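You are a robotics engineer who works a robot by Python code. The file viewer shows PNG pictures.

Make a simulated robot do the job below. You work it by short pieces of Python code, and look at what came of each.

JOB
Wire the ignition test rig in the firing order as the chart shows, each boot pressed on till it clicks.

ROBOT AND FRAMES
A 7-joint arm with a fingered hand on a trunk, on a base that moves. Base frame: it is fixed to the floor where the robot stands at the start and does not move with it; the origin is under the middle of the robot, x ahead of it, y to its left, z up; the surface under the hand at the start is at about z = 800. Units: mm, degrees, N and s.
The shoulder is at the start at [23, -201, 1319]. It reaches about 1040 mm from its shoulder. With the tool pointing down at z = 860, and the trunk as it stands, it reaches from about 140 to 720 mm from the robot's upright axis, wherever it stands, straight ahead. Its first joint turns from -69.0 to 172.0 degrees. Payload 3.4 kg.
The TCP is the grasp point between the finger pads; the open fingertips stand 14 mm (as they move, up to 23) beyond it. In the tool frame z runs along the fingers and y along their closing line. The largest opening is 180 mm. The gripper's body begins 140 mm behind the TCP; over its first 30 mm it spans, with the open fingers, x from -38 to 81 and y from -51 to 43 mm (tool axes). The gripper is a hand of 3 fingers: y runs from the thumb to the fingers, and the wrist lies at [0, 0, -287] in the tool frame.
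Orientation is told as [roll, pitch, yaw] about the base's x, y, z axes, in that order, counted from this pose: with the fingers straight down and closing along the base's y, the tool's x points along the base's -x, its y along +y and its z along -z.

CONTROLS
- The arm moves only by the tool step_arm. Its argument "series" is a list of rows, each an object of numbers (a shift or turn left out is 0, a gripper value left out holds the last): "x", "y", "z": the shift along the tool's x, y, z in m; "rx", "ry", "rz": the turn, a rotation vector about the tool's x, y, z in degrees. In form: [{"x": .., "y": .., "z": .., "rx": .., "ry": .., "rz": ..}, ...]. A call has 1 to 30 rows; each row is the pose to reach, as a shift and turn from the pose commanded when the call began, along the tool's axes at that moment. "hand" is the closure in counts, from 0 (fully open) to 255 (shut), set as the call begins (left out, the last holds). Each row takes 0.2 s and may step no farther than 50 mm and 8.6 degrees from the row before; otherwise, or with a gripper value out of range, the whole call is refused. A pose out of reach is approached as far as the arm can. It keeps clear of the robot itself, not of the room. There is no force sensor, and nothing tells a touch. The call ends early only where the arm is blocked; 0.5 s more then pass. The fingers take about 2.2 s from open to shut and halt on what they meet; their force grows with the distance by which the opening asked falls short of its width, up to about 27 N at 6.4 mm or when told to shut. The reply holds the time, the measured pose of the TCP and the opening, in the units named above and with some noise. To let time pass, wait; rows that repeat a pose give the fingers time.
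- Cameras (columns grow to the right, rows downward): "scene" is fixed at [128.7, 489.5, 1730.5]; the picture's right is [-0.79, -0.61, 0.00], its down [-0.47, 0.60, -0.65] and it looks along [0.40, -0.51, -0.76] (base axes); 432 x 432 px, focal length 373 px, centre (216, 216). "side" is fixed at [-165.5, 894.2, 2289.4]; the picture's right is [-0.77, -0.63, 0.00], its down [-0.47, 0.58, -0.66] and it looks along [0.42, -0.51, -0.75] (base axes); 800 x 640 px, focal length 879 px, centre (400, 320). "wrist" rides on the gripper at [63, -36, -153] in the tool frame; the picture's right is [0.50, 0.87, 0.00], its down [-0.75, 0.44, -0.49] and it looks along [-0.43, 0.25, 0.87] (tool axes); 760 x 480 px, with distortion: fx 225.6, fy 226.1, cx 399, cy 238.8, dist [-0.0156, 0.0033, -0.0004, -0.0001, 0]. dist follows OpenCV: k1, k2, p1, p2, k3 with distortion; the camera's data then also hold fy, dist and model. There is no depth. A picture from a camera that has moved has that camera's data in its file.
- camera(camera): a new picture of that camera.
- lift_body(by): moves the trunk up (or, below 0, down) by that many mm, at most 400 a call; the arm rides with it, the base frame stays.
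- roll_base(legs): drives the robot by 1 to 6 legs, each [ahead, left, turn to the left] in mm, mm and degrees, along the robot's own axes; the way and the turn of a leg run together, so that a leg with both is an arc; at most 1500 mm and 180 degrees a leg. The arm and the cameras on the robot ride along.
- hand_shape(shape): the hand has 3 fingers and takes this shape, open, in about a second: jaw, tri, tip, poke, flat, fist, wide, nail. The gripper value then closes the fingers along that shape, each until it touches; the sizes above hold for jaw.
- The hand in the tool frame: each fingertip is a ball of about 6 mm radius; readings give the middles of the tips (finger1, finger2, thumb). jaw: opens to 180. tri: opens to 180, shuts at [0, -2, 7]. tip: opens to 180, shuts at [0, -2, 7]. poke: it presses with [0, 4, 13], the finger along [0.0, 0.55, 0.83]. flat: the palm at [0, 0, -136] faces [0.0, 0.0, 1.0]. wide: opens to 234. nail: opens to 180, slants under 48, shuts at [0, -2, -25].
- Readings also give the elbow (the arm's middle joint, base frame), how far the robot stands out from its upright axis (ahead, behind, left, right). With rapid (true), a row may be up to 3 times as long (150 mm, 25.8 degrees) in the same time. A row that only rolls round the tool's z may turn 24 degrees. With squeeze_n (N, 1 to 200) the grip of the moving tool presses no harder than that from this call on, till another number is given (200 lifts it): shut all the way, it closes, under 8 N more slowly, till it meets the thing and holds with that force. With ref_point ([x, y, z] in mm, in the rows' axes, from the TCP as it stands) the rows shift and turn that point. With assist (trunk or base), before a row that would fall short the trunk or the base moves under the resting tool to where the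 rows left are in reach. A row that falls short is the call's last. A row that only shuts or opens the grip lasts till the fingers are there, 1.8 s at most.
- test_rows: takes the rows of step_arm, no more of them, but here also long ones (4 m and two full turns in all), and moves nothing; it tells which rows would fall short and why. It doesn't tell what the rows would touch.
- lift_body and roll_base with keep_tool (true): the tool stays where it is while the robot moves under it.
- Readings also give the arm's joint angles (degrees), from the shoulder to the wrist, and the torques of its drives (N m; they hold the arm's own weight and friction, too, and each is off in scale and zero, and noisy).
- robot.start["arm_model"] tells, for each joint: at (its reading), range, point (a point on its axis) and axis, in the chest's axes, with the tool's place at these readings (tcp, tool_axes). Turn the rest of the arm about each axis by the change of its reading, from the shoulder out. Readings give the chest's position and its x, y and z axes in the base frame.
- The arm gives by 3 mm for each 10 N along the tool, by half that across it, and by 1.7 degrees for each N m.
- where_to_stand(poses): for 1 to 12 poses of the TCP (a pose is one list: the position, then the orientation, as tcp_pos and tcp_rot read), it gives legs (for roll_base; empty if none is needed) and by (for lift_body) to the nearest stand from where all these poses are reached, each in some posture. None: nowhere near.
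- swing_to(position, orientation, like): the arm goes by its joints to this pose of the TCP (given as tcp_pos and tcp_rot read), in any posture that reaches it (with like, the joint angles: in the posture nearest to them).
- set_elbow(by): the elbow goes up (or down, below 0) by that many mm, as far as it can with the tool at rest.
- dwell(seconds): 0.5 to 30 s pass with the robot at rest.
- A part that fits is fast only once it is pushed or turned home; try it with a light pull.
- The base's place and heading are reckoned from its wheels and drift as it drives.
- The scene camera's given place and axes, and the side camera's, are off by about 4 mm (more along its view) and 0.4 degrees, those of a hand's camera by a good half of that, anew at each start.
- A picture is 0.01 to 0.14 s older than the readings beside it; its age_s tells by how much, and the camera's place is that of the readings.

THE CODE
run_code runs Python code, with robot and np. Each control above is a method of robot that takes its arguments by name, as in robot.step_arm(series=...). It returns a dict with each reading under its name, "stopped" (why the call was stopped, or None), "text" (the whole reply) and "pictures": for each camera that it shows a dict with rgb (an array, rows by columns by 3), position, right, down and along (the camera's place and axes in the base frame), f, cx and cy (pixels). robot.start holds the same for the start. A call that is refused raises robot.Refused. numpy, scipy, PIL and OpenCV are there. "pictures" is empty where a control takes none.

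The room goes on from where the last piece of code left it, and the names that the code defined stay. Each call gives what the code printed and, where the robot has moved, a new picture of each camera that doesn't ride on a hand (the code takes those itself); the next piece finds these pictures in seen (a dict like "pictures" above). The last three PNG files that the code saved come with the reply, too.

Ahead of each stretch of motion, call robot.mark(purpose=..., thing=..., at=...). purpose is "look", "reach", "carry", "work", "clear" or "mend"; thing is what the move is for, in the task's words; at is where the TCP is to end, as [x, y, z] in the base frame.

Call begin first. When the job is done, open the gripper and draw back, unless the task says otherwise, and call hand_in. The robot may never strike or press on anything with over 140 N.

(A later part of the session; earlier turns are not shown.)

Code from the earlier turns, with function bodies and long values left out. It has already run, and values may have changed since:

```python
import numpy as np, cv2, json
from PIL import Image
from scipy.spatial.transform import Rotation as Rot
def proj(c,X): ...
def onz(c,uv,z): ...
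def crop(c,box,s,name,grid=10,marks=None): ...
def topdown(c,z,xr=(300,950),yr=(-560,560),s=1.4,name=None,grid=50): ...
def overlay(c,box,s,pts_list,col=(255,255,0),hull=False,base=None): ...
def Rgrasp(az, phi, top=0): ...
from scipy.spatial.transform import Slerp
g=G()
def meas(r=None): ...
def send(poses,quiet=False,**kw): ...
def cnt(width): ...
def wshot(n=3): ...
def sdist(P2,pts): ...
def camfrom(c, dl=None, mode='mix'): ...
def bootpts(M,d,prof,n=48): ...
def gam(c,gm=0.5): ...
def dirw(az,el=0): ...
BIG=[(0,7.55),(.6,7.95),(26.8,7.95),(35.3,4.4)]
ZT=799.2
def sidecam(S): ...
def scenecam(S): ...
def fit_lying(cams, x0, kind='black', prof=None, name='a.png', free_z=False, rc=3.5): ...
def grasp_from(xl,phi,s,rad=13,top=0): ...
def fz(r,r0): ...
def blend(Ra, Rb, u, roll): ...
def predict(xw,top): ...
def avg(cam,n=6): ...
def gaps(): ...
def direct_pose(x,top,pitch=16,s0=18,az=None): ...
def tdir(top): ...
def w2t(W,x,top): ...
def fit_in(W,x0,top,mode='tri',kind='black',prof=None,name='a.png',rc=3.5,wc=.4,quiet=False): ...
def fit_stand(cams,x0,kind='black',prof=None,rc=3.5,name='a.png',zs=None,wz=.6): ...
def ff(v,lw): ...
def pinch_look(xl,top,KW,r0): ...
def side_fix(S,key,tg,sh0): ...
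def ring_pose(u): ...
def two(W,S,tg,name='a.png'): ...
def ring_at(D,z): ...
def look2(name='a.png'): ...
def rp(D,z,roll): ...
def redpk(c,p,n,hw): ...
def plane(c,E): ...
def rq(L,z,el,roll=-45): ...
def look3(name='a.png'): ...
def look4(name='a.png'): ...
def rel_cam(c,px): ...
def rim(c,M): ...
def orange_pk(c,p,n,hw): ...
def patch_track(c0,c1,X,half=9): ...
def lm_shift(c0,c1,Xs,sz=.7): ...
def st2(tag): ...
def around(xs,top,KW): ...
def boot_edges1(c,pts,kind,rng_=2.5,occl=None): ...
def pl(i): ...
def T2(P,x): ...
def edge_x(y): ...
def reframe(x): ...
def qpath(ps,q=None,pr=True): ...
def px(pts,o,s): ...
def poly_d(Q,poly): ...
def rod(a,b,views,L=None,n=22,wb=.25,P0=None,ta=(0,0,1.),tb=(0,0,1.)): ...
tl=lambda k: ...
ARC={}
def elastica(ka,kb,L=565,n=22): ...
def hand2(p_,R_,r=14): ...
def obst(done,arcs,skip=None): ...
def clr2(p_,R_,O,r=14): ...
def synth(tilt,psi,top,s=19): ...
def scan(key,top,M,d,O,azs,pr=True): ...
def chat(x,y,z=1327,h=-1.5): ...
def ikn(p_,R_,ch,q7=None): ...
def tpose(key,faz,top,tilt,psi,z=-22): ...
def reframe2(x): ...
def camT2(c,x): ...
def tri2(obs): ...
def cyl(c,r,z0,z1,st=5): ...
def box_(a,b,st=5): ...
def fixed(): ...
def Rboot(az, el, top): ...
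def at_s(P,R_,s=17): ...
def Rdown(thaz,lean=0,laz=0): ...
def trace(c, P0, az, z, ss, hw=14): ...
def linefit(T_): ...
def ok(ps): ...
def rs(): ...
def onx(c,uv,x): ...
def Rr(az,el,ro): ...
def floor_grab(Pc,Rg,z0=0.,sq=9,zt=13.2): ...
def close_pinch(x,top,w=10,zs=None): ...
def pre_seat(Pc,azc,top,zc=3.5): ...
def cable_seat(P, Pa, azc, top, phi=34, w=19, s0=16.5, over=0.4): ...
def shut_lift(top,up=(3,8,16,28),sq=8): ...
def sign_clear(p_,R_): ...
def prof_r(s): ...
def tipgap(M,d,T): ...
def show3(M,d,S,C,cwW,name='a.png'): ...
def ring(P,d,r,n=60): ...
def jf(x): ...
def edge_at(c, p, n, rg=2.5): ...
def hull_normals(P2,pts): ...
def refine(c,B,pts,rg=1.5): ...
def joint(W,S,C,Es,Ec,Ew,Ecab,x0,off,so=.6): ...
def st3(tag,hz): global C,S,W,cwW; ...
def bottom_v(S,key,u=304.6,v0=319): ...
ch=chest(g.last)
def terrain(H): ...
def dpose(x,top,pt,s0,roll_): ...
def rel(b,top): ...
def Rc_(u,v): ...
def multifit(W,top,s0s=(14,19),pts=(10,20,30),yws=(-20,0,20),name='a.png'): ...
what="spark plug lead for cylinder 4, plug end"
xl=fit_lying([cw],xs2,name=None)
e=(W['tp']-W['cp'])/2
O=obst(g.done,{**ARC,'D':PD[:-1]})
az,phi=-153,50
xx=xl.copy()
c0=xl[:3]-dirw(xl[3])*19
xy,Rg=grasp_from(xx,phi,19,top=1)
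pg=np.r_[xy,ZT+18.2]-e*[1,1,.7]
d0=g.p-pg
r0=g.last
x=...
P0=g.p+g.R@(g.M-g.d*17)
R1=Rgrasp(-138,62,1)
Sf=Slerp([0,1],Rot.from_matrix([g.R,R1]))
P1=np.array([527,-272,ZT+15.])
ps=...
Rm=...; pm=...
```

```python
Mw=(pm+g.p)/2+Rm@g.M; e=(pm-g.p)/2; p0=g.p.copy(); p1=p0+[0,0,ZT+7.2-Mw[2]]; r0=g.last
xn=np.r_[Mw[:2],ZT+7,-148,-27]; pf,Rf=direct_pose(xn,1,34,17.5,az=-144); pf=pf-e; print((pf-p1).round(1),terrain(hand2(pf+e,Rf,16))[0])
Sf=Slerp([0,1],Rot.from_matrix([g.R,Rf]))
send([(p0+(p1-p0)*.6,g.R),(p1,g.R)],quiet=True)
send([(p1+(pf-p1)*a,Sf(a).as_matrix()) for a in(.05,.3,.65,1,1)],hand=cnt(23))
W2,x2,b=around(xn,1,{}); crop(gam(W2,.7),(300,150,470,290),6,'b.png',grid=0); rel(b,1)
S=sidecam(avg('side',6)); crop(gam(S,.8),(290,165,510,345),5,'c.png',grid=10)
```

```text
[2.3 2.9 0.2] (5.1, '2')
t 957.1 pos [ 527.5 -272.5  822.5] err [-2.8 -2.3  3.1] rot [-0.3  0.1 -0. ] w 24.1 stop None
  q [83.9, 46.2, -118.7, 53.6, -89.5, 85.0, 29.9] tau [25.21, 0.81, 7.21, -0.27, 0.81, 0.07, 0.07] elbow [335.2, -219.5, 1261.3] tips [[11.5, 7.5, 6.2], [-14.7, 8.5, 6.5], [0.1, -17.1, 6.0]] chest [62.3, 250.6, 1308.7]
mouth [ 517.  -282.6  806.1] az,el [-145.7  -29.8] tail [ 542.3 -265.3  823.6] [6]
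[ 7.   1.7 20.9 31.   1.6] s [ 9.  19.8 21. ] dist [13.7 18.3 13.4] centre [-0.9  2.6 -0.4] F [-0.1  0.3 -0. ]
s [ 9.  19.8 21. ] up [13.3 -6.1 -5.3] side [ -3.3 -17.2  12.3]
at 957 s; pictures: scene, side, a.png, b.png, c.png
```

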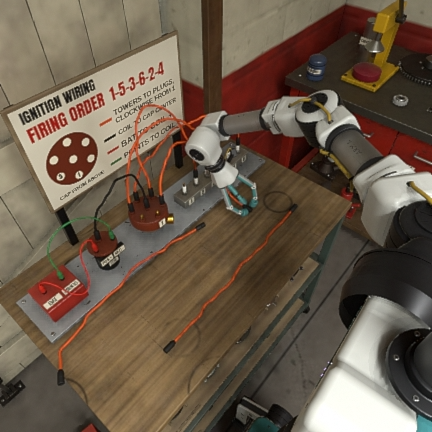

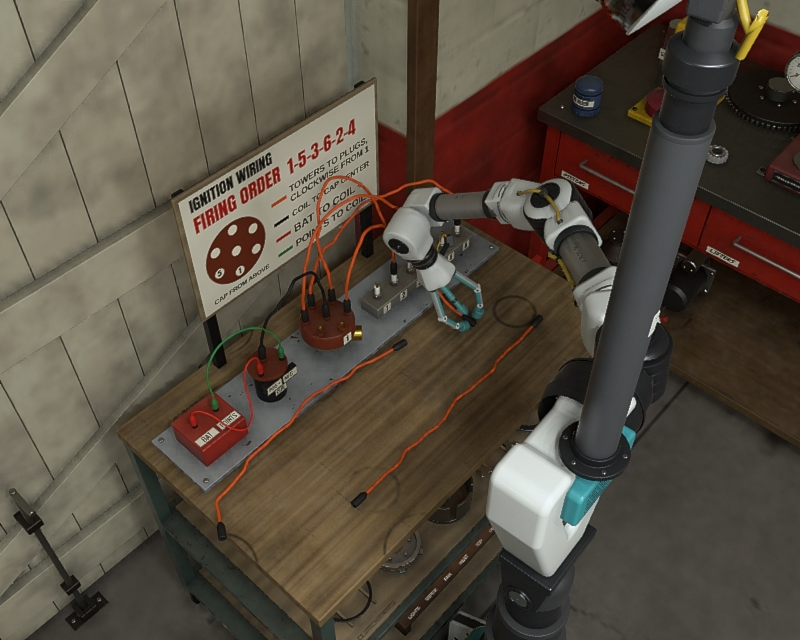

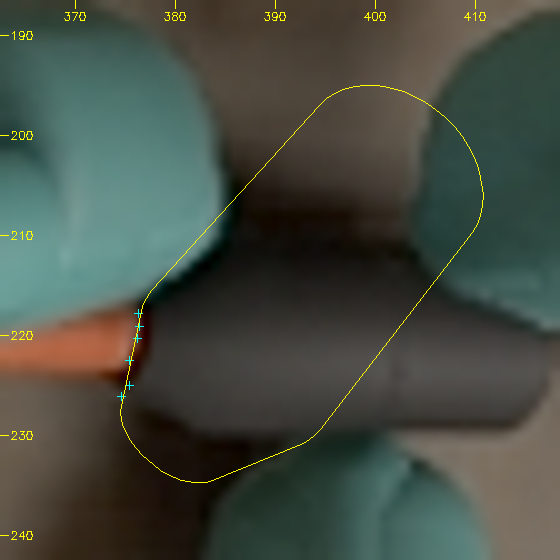

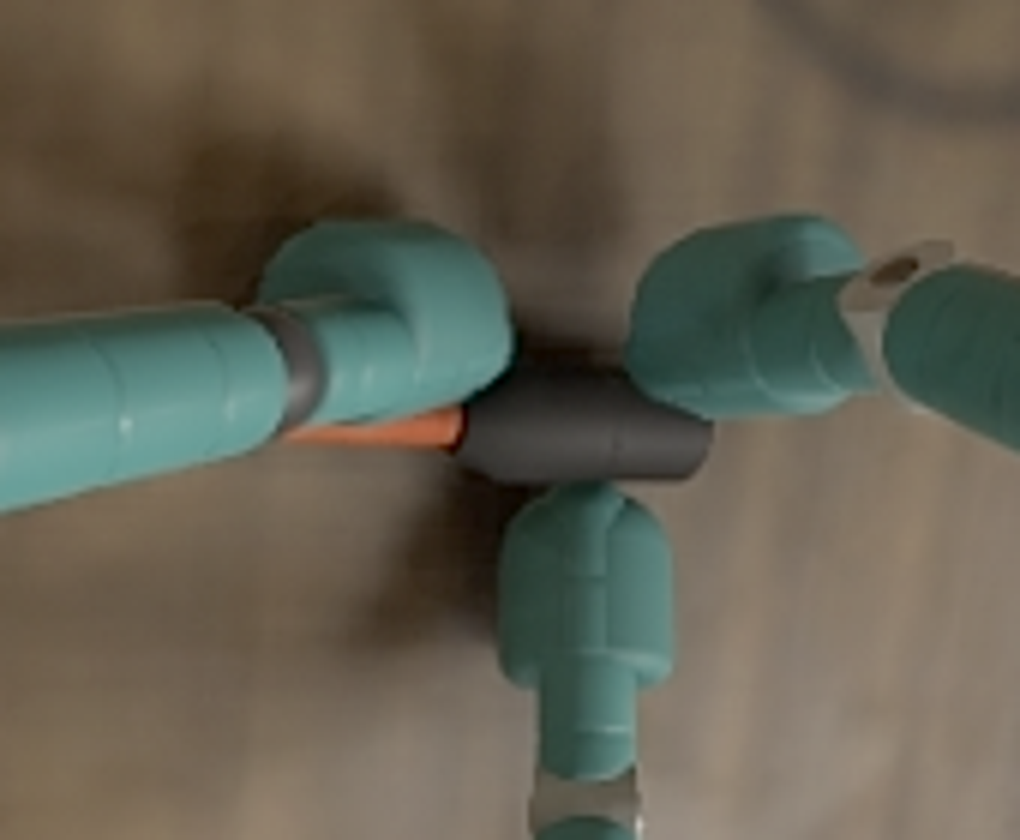

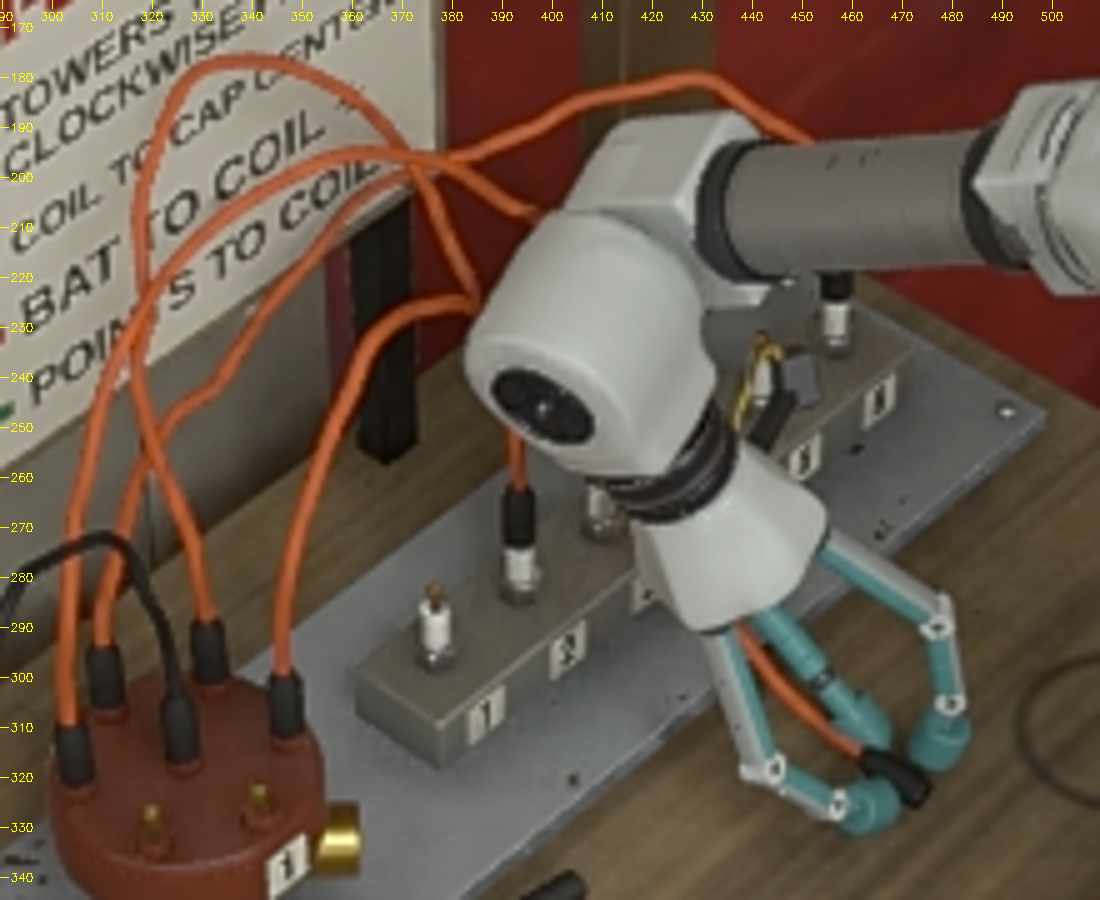

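```python
cw=camfrom(W2); m=onz(cw,[413,221],ZT+8); print(m)
x3=fit_stand([cw,S],np.r_[m,175,-12.],name='a.png'); b=w2t(W2,x3,1); print(b.round(1)); rel(b,1)
Image.fromarray(gam(W2,.85)['rgb']).save('b.png'); C=scenecam(avg('scene',8)); crop(gam(C,.8),(120,95,280,225),7,'c.png',grid=10)
```

```text
[ 506.92747545 -268.14308825  807.2       ]
mouth [ 506.5 -268.6  807. ] az,el [175.2  -4.4] tail [ 541.6 -271.6  809.7] [18, 8]
[-1.1 17.2 20.2 55.2 40.6]
s [11.8 16.4 35.9] up [17.2 -7.5  8. ] side [ -3.5 -11.    5. ]
at 957 s; pictures: a.png, b.png, c.png
```

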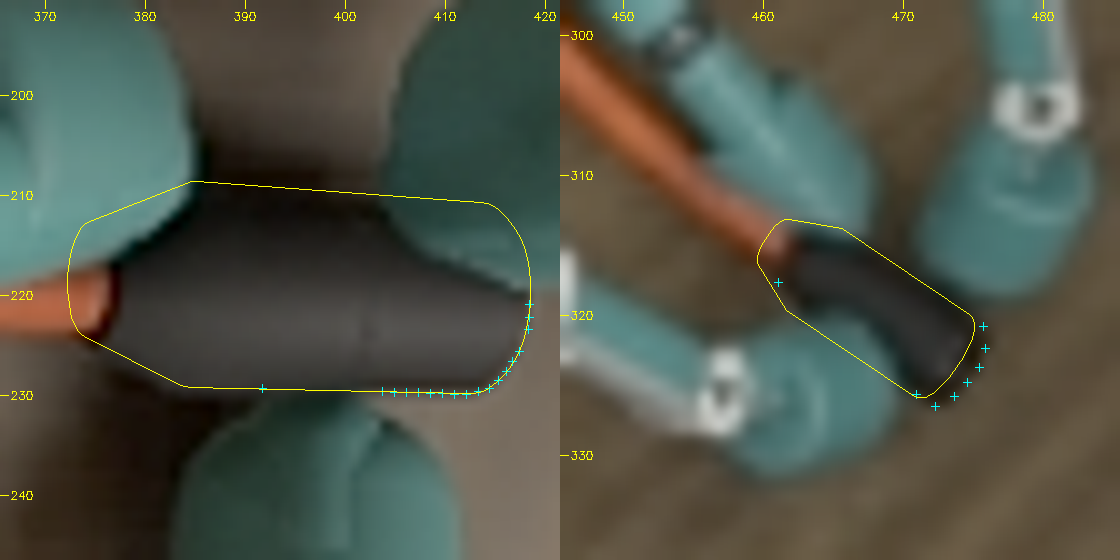

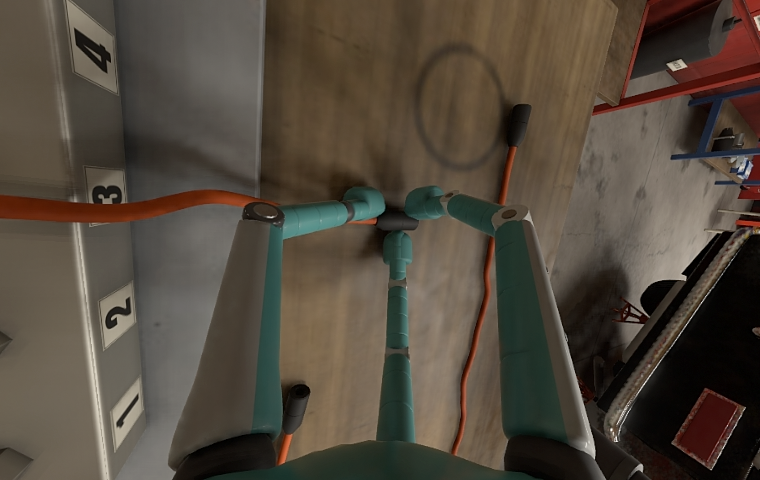

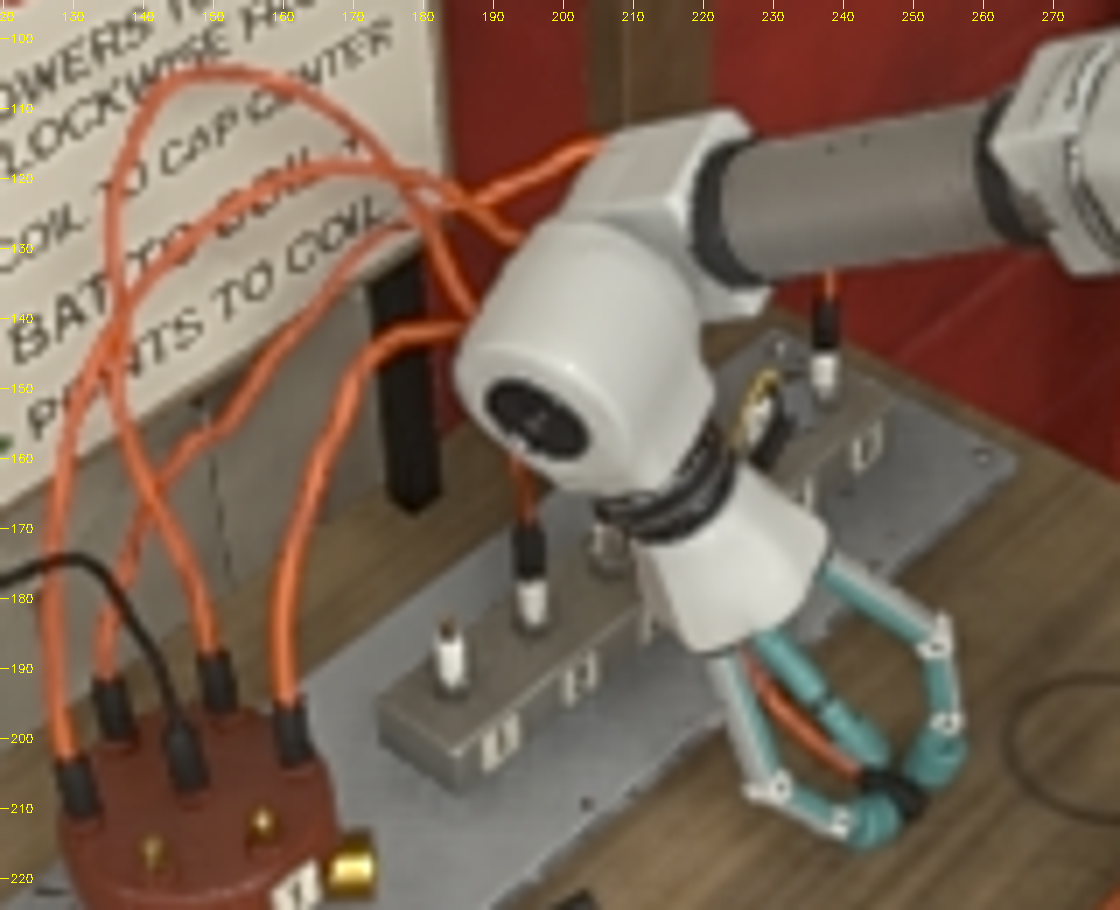

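```python
O=obst(g.done,ARC); e=(meas()[0]-g.p)/2
for az in(-170,-178):
  for phi in(52,58,64):
    xx=x3.copy(); c0=x3[:3]-dirw(x3[3])*19.5; xx[:3]=c0+dirw(az)*19.5; xx[3]=az; xy,Rg=grasp_from(xx,phi,19.5,top=1); pg=np.r_[xy,ZT+8+7*np.sin(np.radians(phi))+8.2*np.cos(np.radians(phi))]
    print(az,phi,pg.round(1),clr2(pg,Rg,O,17)[:2],ikn(pg,Rg,ch))
print(g.p+e)
```

```text
-170 52 [ 525.1 -270.4  817.8] [(-12.5, 'aA', 'p', 1014), (-4.9, 'aF', 'p', 1034)] ([70, 28, -88, 5, -106, 102, 24], np.float64(0.5))
-170 58 [ 524.2 -270.6  817.5] [(9.1, 'aF', 'p', 1040), (13.8, 'aA', 'p', 1022)] ([70, 41, -90, 29, -99, 99, 36], np.float64(0.0))
-170 64 [ 523.2 -270.7  817.1] [(31.7, 'aF', 'p', 1043), (41.0, 'aA', 'p', 1030)] ([71, 48, -90, 42, -96, 94, 41], np.float64(0.0))
-178 52 [ 525.1 -270.3  817.8] [(-20.7, 'aF', 'p', 1023), (-6.2, 'aA', 'p', 1014)] ([67, 29, -27, 6, -162, 106, 28], np.float64(8.0))
-178 58 [ 524.1 -270.3  817.5] [(1.7, 'aF', 'p', 1030), (17.2, 'aA', 'p', 1022)] ([70, 39, -90, 22, -96, 100, 38], np.float64(0.0))
-178 64 [ 523.2 -270.4  817.1] [(27.9, 'aF', 'p', 1037), (43.0, 'aA', 'p', 1026)] ([70, 48, -90, 38, -93, 95, 45], np.float64(0.0))
[ 528.88441935 -271.36274401  820.95385292]
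at 957 s; pictures: none, as the robot has not moved
```

```python
az,phi=-177,63; xx=x3.copy(); c0=x3[:3]-dirw(x3[3])*20; xx[:3]=c0+dirw(az)*20; xx[3]=az; xy,Rg=grasp_from(xx,phi,20,top=1); pg=np.r_[xy,819.5]-e
Sf=Slerp([0,1],Rot.from_matrix([g.R,Rg])); p0=g.p.copy(); r0=g.last
ps=[(p0+(pg-p0)*a+[0,0,2*np.sin(np.pi*a)],Sf(a).as_matrix()) for a in(.1,.3,.55,.8,.95,1)]
if ok(ps):
    robot.mark(purpose="mend",thing=what,at=list(pg.round())); send(ps,hand=cnt(27))
    S=sidecam(avg('side',6)); W2=wshot(4); cw=camfrom(W2); crop(gam(cw,.7),(300,150,470,290),6,'b.png',grid=10); crop(gam(S,.8),(420,260,510,345),10,'c.png',grid=10)
    x4=fit_stand([cw,S],x3,name='a.png'); b=w2t(W2,x4,1); print(b.round(1)); rel(b,1)
```

```text
t 958.8 pos [ 522.9 -272.3  818.7] err [-2.3 -3.   0.7] rot [ 0.  -0.   0.3] w 27.1 stop None
  q [78.2, 45.7, -112.8, 38.0, -77.3, 89.8, 44.6] tau [24.51, 3.93, 6.3, -0.41, 0.96, 0.0, 0.12] elbow [335.0, -212.3, 1235.4] tips [[16.5, 9.6, 6.8], [-17.8, 8.9, 7.0], [0.0, -20.4, 7.7]] chest [62.3, 250.5, 1308.7]
mouth [ 505.  -267.5  806.9] az,el [167.6  -8.6] tail [ 539.1 -275.1  812.2] [38, 9]
[ 7.9  9.5 18.8 54.  15.5]
s [ 2.  21.  29.1] up [14.6 -9.9  1.5] side [ -1.3 -16.1  15.2]
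at 959 s; pictures: scene, side, b.png, c.png, a.png
```

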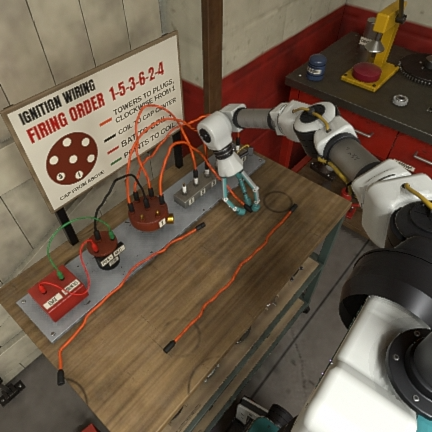

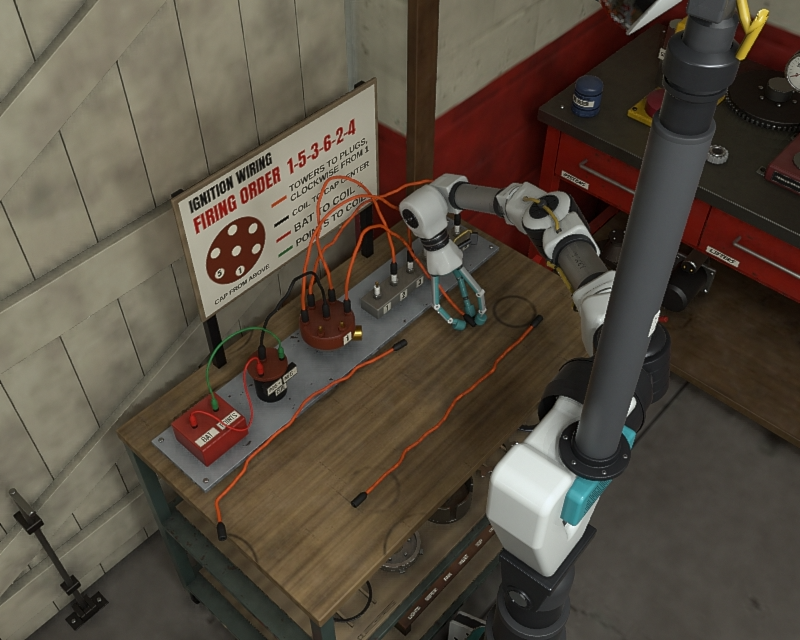

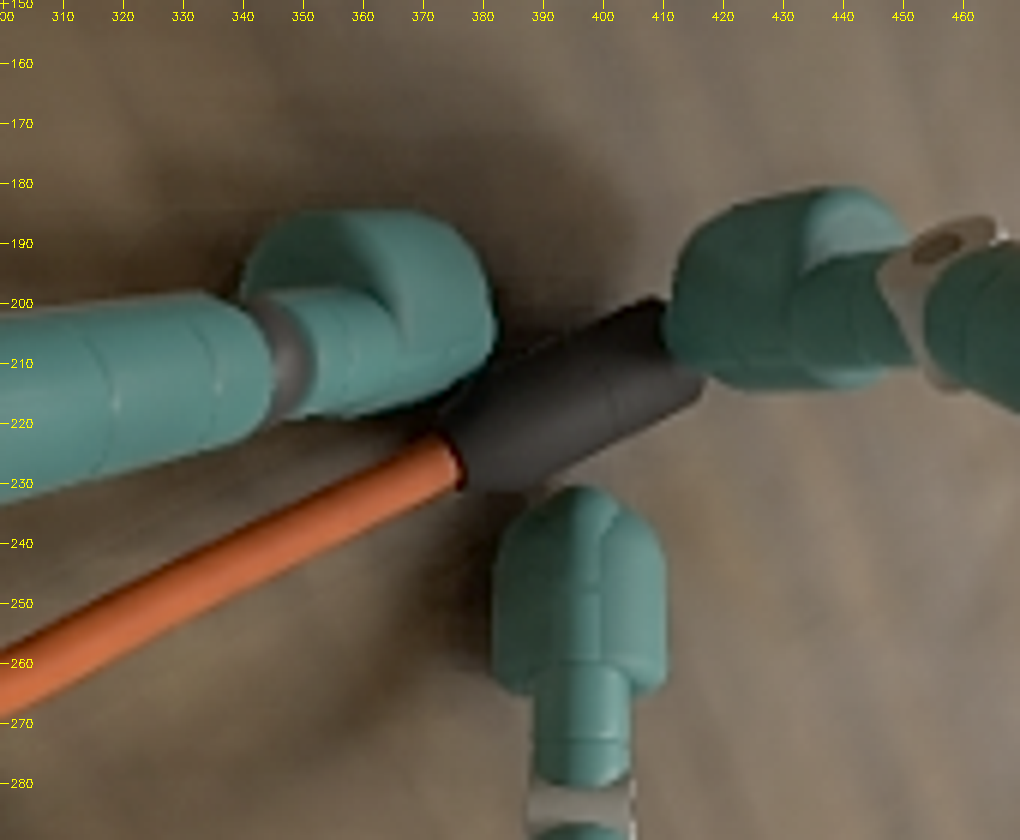

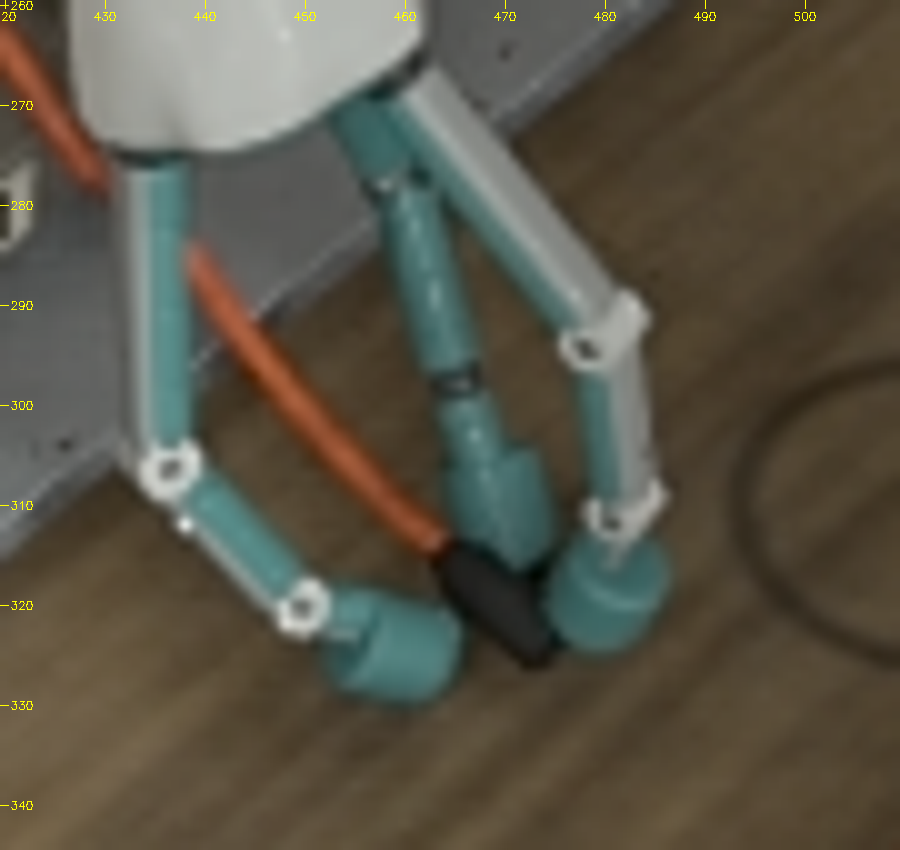

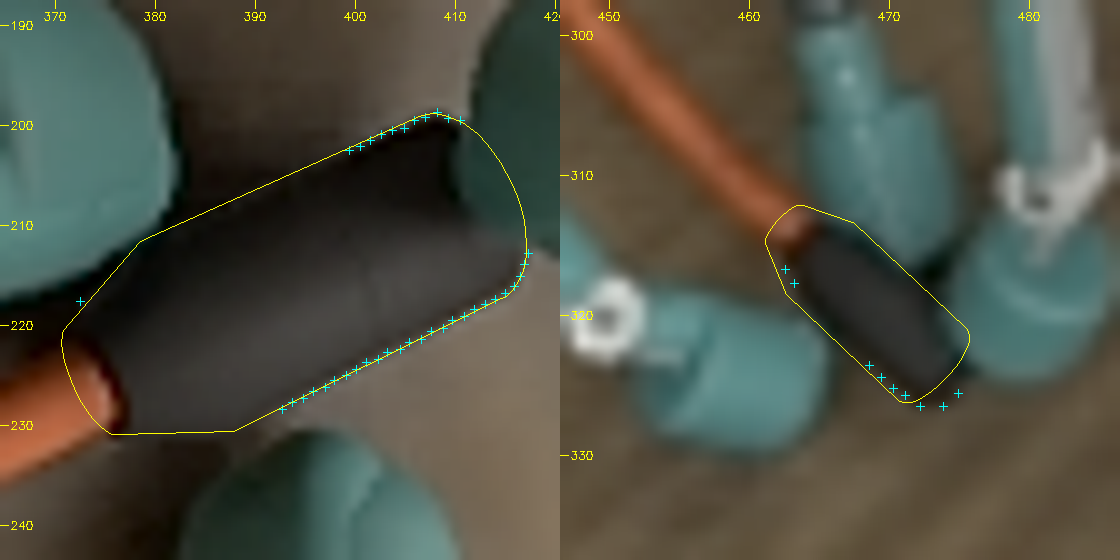

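```python
e=(W2['tp']-W2['cp'])/2; az,phi=171,59; Rg=Rgrasp(az,phi,1); c0=x4[:3]-dirw(x4[3],x4[4])*24.5; c0[2]=ZT+6.8
low=Rg@(-tdir(1)*16.5*.5+[0,0,7]); pg=c0-low; print(pg.round(1),terrain(hand2(pg,Rg,16.5))[0],clr2(pg,Rg,O,17)[:2],ikn(pg,Rg,ch)); pg=pg-e
Sf=Slerp([0,1],Rot.from_matrix([g.R,Rg])); p0=g.p.copy(); r0=g.last
ps=[(p0+(pg-p0)*a,Sf(a).as_matrix()) for a in(.35,.75,1)]
if ok(ps):
    send(ps,hand=cnt(23)); W2,x5,b=around(x4,1,{}); rel(b,1); pm,Rm=meas(); print('tipz',((pm+np.array(g.last['fingertips'])@Rm.T)[:,2]-ZT).round(1)); crop(gam(W2,.7),(300,150,470,290),6,'b.png',grid=10)
```

```text
[ 525.2 -272.2  816.2] (0.8, '2') [(7.1, 'aF', 'p', 1020), (36.0, 'aA', 'p', 1018)] ([70, 37, -90, 13, -91, 100, 41], np.float64(0.0))
t 960.0 pos [ 526.7 -272.9  817. ] err [ 0.3 -2.2  1.1] rot [-0.1  0.1  0.1] w 21.3 stop None
  q [72.9, 37.1, -111.5, 15.7, -72.0, 97.4, 42.6] tau [24.49, 4.32, 3.85, -0.82, 0.87, -0.17, 0.15] elbow [355.3, -169.8, 1198.5] tips [[13.2, 6.6, 6.4], [-13.9, 6.6, 5.4], [0.2, -14.8, 7.6]] chest [62.1, 250.9, 1308.7]
mouth [ 498.  -261.8  807. ] az,el [162.4   4.9] tail [ 531.6 -272.4  804. ] [22]
[15.1 15.1 23.4 63.8  8.7] s [13.6 32.8 34.4] dist [13.4 12.6 13.6] centre [ 3.4 -0.2 -5.2] F [0.9 1.4 1.3]
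s [13.6 32.8 34.4] up [13.4 -0.5  5.8] side [  0.5 -12.6  12.3]
tipz [19.9  8.6  7.6]
at 960 s; pictures: scene, side, a.png, b.png
```

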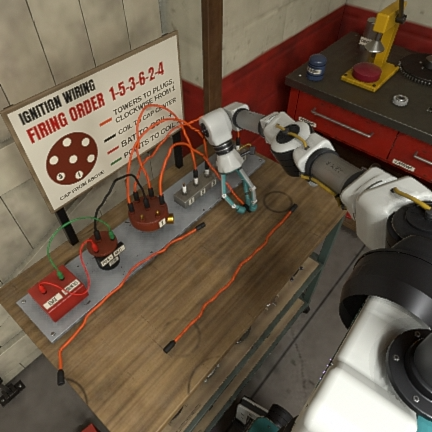

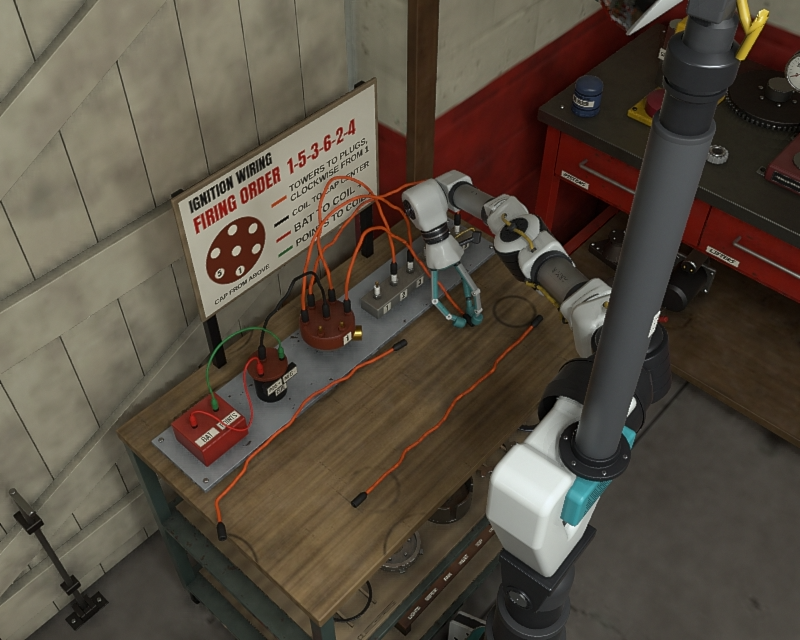

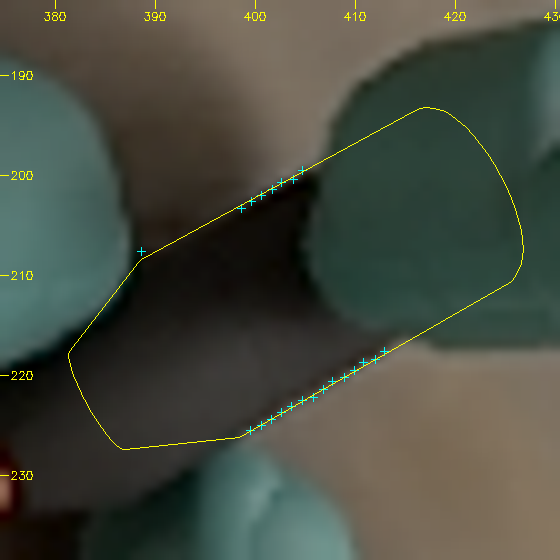

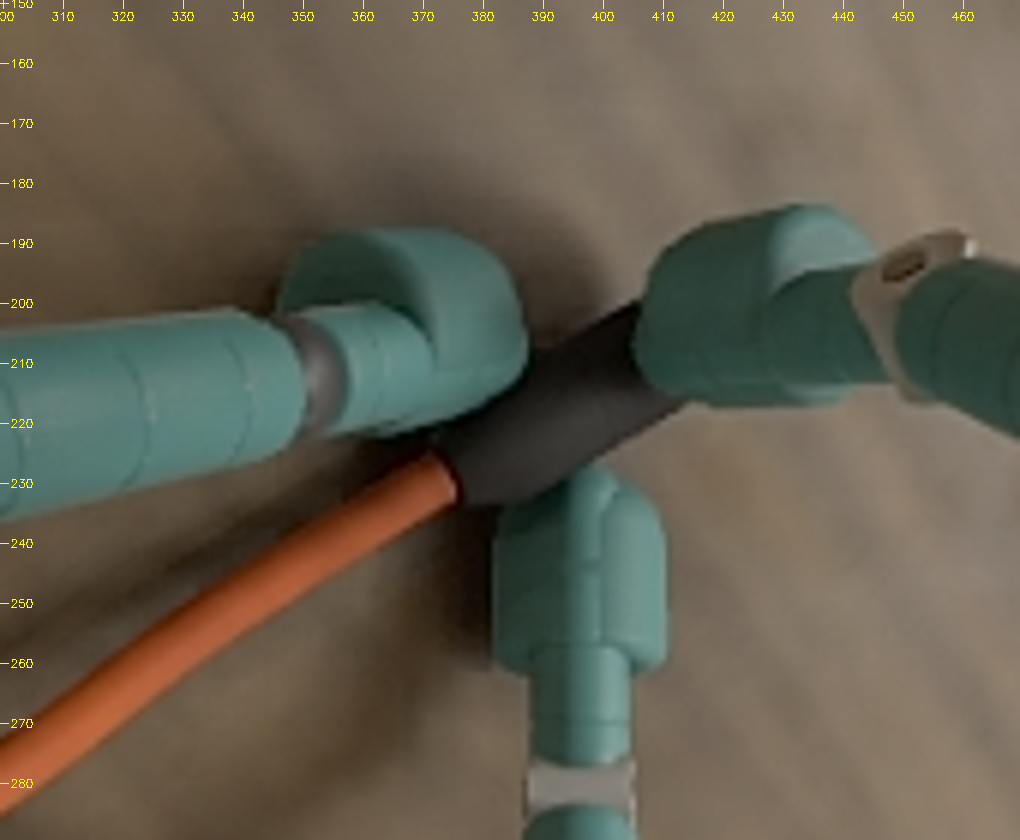

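```python
cw=camfrom(W2); S=sidecam(avg('side',8))
def cand(el):
    # tail on the ray through the cable root, mouth on the bench
    zt=ZT+7.95*np.cos(np.radians(el))+35.3*np.sin(np.radians(-el)); t=onz(cw,[372.3,228.3],zt); best=None
    Ee=np.array([[399.6,225.7],[404,223],[409,220],[413,217.6],[398.7,203.4],[402,201.3],[404.8,199.6],[385,232.3],[390,230.7]])
    for az in np.arange(155,185,.5):
        d=dirw(az,el); r=sdist(proj(cw,bootpts(t+d*35.3,d,BIG)),Ee); c=(r**2).mean()**.5
        if best is None or c<best[0]: best=(c,az,t+d*35.3)
    return best
ims=[]
for el in(0,-4,-8,-12):
    c,az,M=cand(el); print(el,round(c,2),az,M.round(1)); B=bootpts(M,dirw(az,el),BIG)
    ims.append(np.vstack([overlay(cw,(362,190,422,240),7,[B],hull=True,base=crop(gam(cw,.6),(362,190,422,240),7,None,grid=0)),overlay(S,(452,305,482,335),14,[B-[2.5,1.5,0]],hull=True,base=crop(gam(S,.7),(452,305,482,335),14,None,grid=0))]))
Image.fromarray(np.hstack(ims)).save('a.png')
```

```text
0 0.28 159.5 [ 508.8 -265.3  807.2]
-4 0.31 158.5 [ 509.4 -265.7  807.1]
-8 0.39 157.5 [ 510.2 -266.1  807.1]
-12 0.49 156.0 [ 511.3 -266.4  807. ]
at 960 s; pictures: a.png
```

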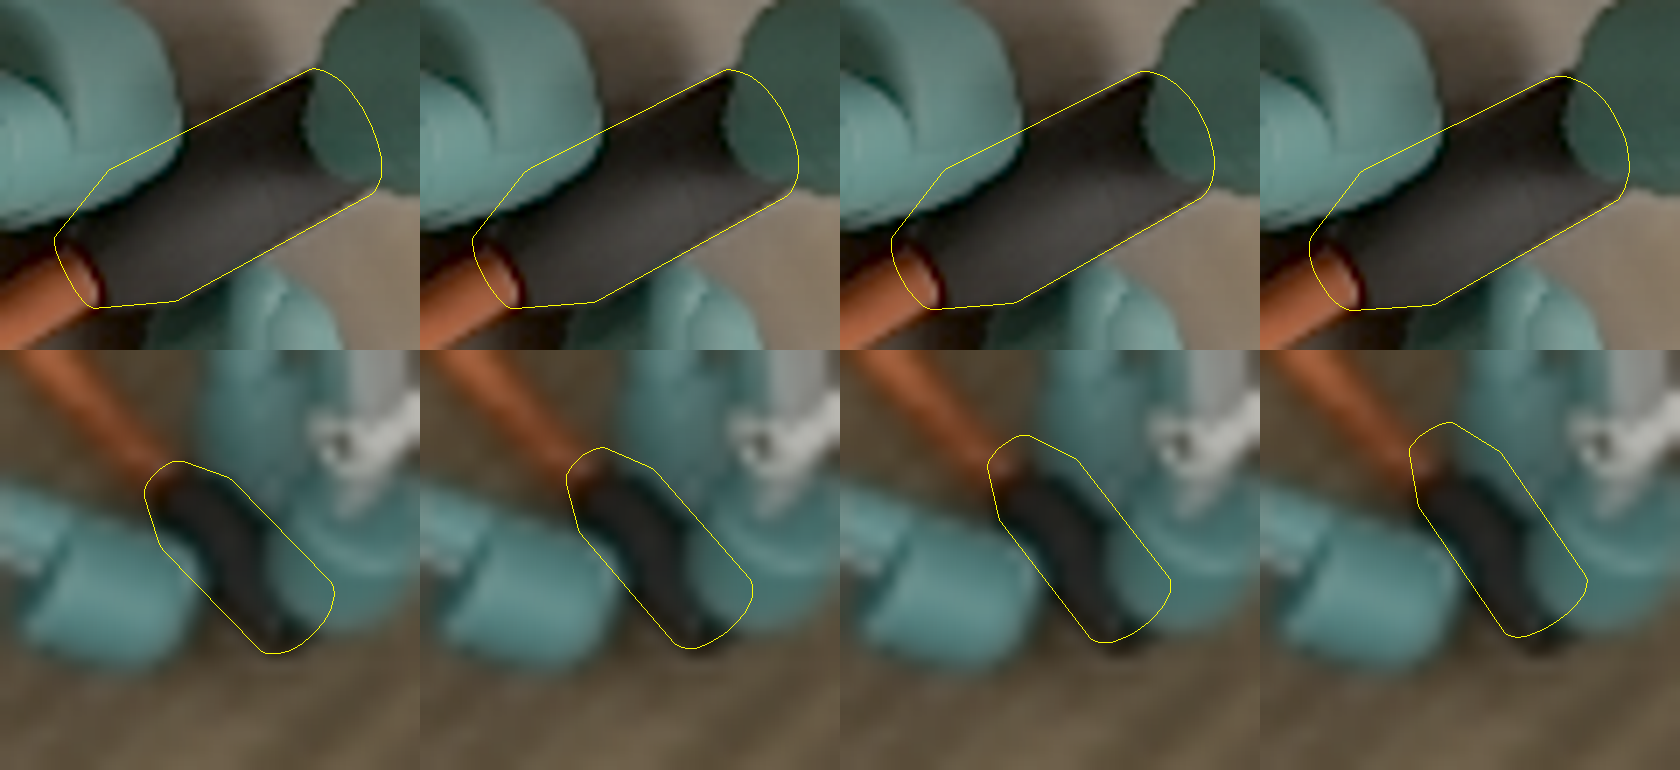

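```python
C=scenecam(avg('scene',6))
xBr=fit_lying([S,C],np.array([405,-385,ZT+8,-97,0.]),name='a.png')
tb=xBr[:3]-dirw(xBr[3])*35.3
Ts=trace(S,tb,xBr[3]+180,ZT+4.5,np.arange(8,170,8),22); print(Ts[:,:2].round(1).tolist())
Image.fromarray(gam(W2,.85)['rgb']).save('b.png'); topdown(S,ZT+4,(330,680),(-480,-100),2.5,'c.png')
```

```text
mouth [ 405.  -385.   807.2] az,el [-97.   0.] tail [ 409.3 -350.   807.2] [0, 0]
[[396.1, -340.3], [396.0, -332.2]]
at 960 s; pictures: a.png, b.png, c.png
```

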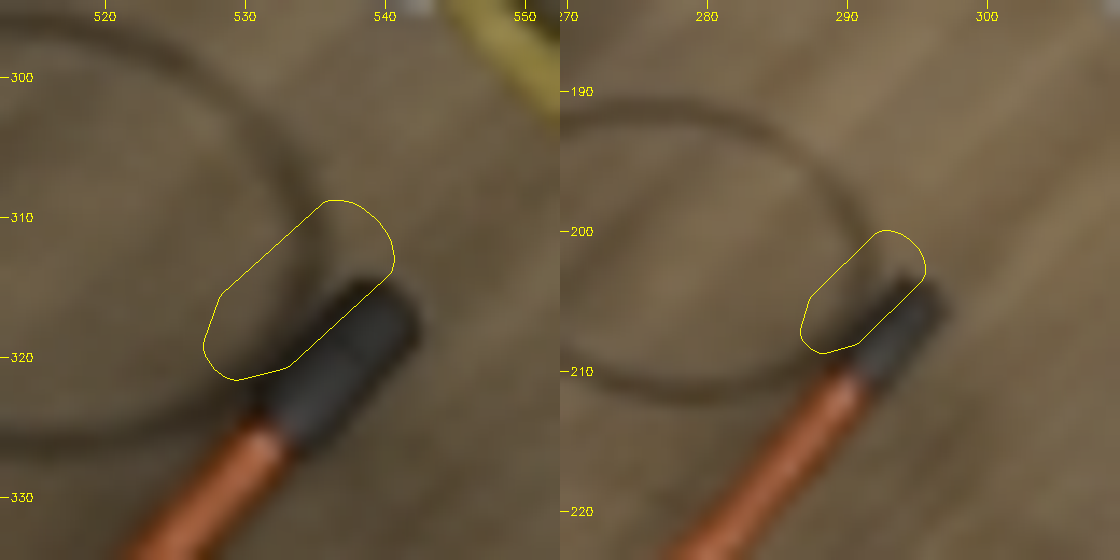

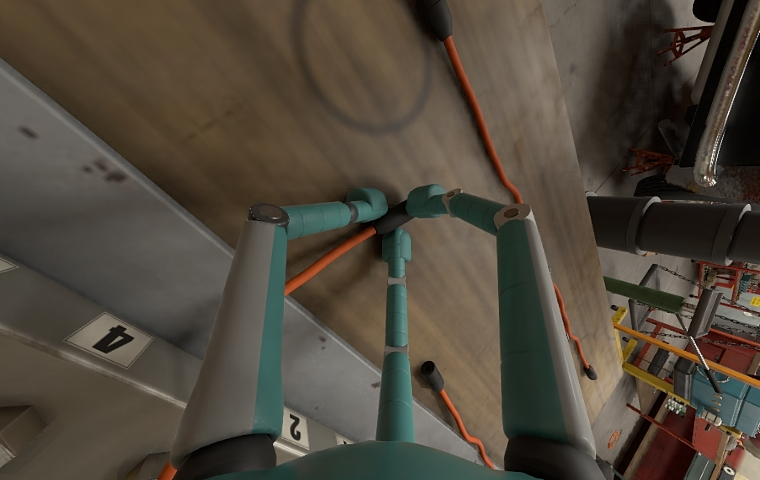

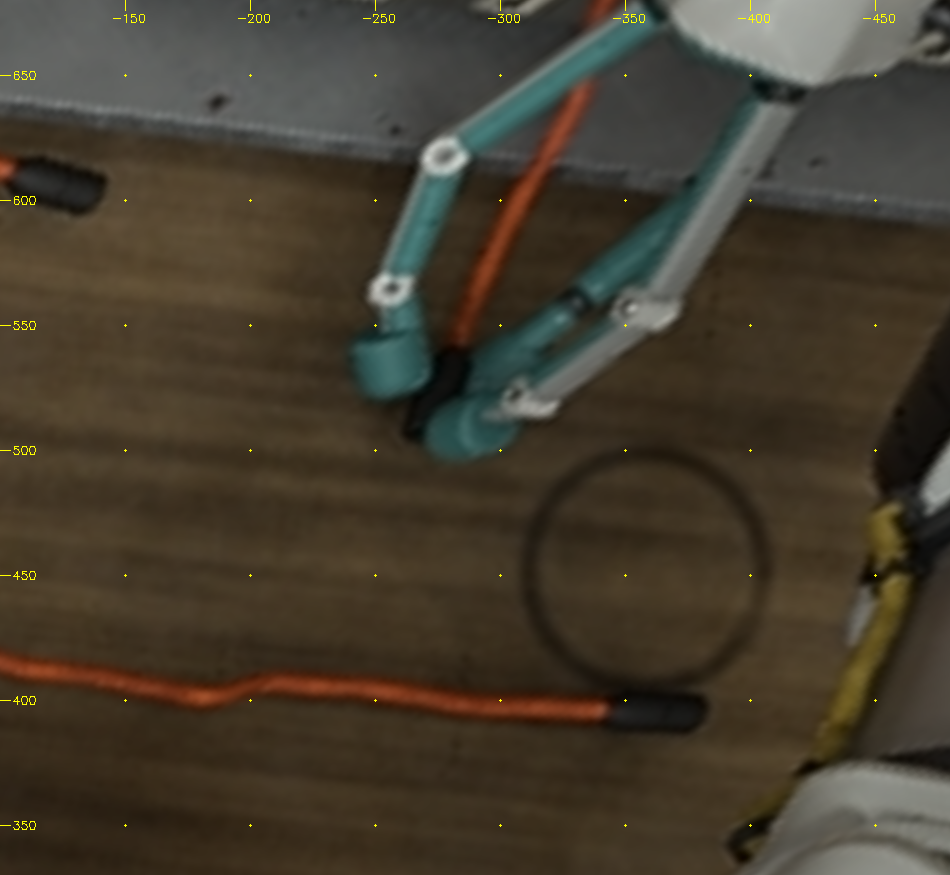

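```python
xq=np.array([508.8,-265.3,807.2,159.5,-1]); pg,Rg=g.p.copy(),g.R; r1=g.last
Rn=Rgrasp(168,59,1); pn=pg+dirw(160)*2.5
send([(pg+(pn-pg)*min(1,z)-[0,0,z],blend(Rg,Rn,min(1,z),0)) for z in (.5,1,1.4,1.7,2,2)],hand=cnt(10),squeeze_n=3)
pm,Rm=meas(); print('F',fz(g.last,r1).round(1),'tipz',((pm+np.array(g.last['fingertips'])@Rm.T)[:,2]-ZT).round(1))
W=wshot(3); fit_in(W,predict(xq,1),1,'pinch',name='a.png'); rel(g.bx,1); print(Rm@g.d); crop(gam(W,.7),(300,150,470,290),6,'b.png',grid=10)
```

```text
t 961.6 pos [ 524.4 -271.7  816.8] err [ 0.4 -1.8  2.9] rot [ 0.   0.3 -0. ] w 21.3 stop None
  q [71.9, 36.2, -110.8, 12.3, -70.9, 98.4, 43.3] tau [22.41, 4.77, 3.24, -0.77, 0.67, -0.24, 0.08] elbow [360.6, -163.1, 1191.8] tips [[13.2, 6.6, 6.4], [-13.3, 7.5, 5.8], [-0.3, -14.2, 6.3]] chest [63.0, 251.2, 1308.3]
F [1.4 0.1 2.5] tipz [19.8  8.6  8.4]
mouth [ 8.19  7.77 17.72] pitch,yaw [60.6  5.5] n 33 6 rms 0.13 s [ 2.6 21.1 22.9] dist [12.2 12.6 12.7] under [-8. -1.]
s [ 2.6 21.1 22.9] up [12.1 -0.9  3.1] side [  1.3 -12.6  12.3]
[-0.95294875  0.30123167  0.03388454]
at 962 s; pictures: scene, side, a.png, b.png
```

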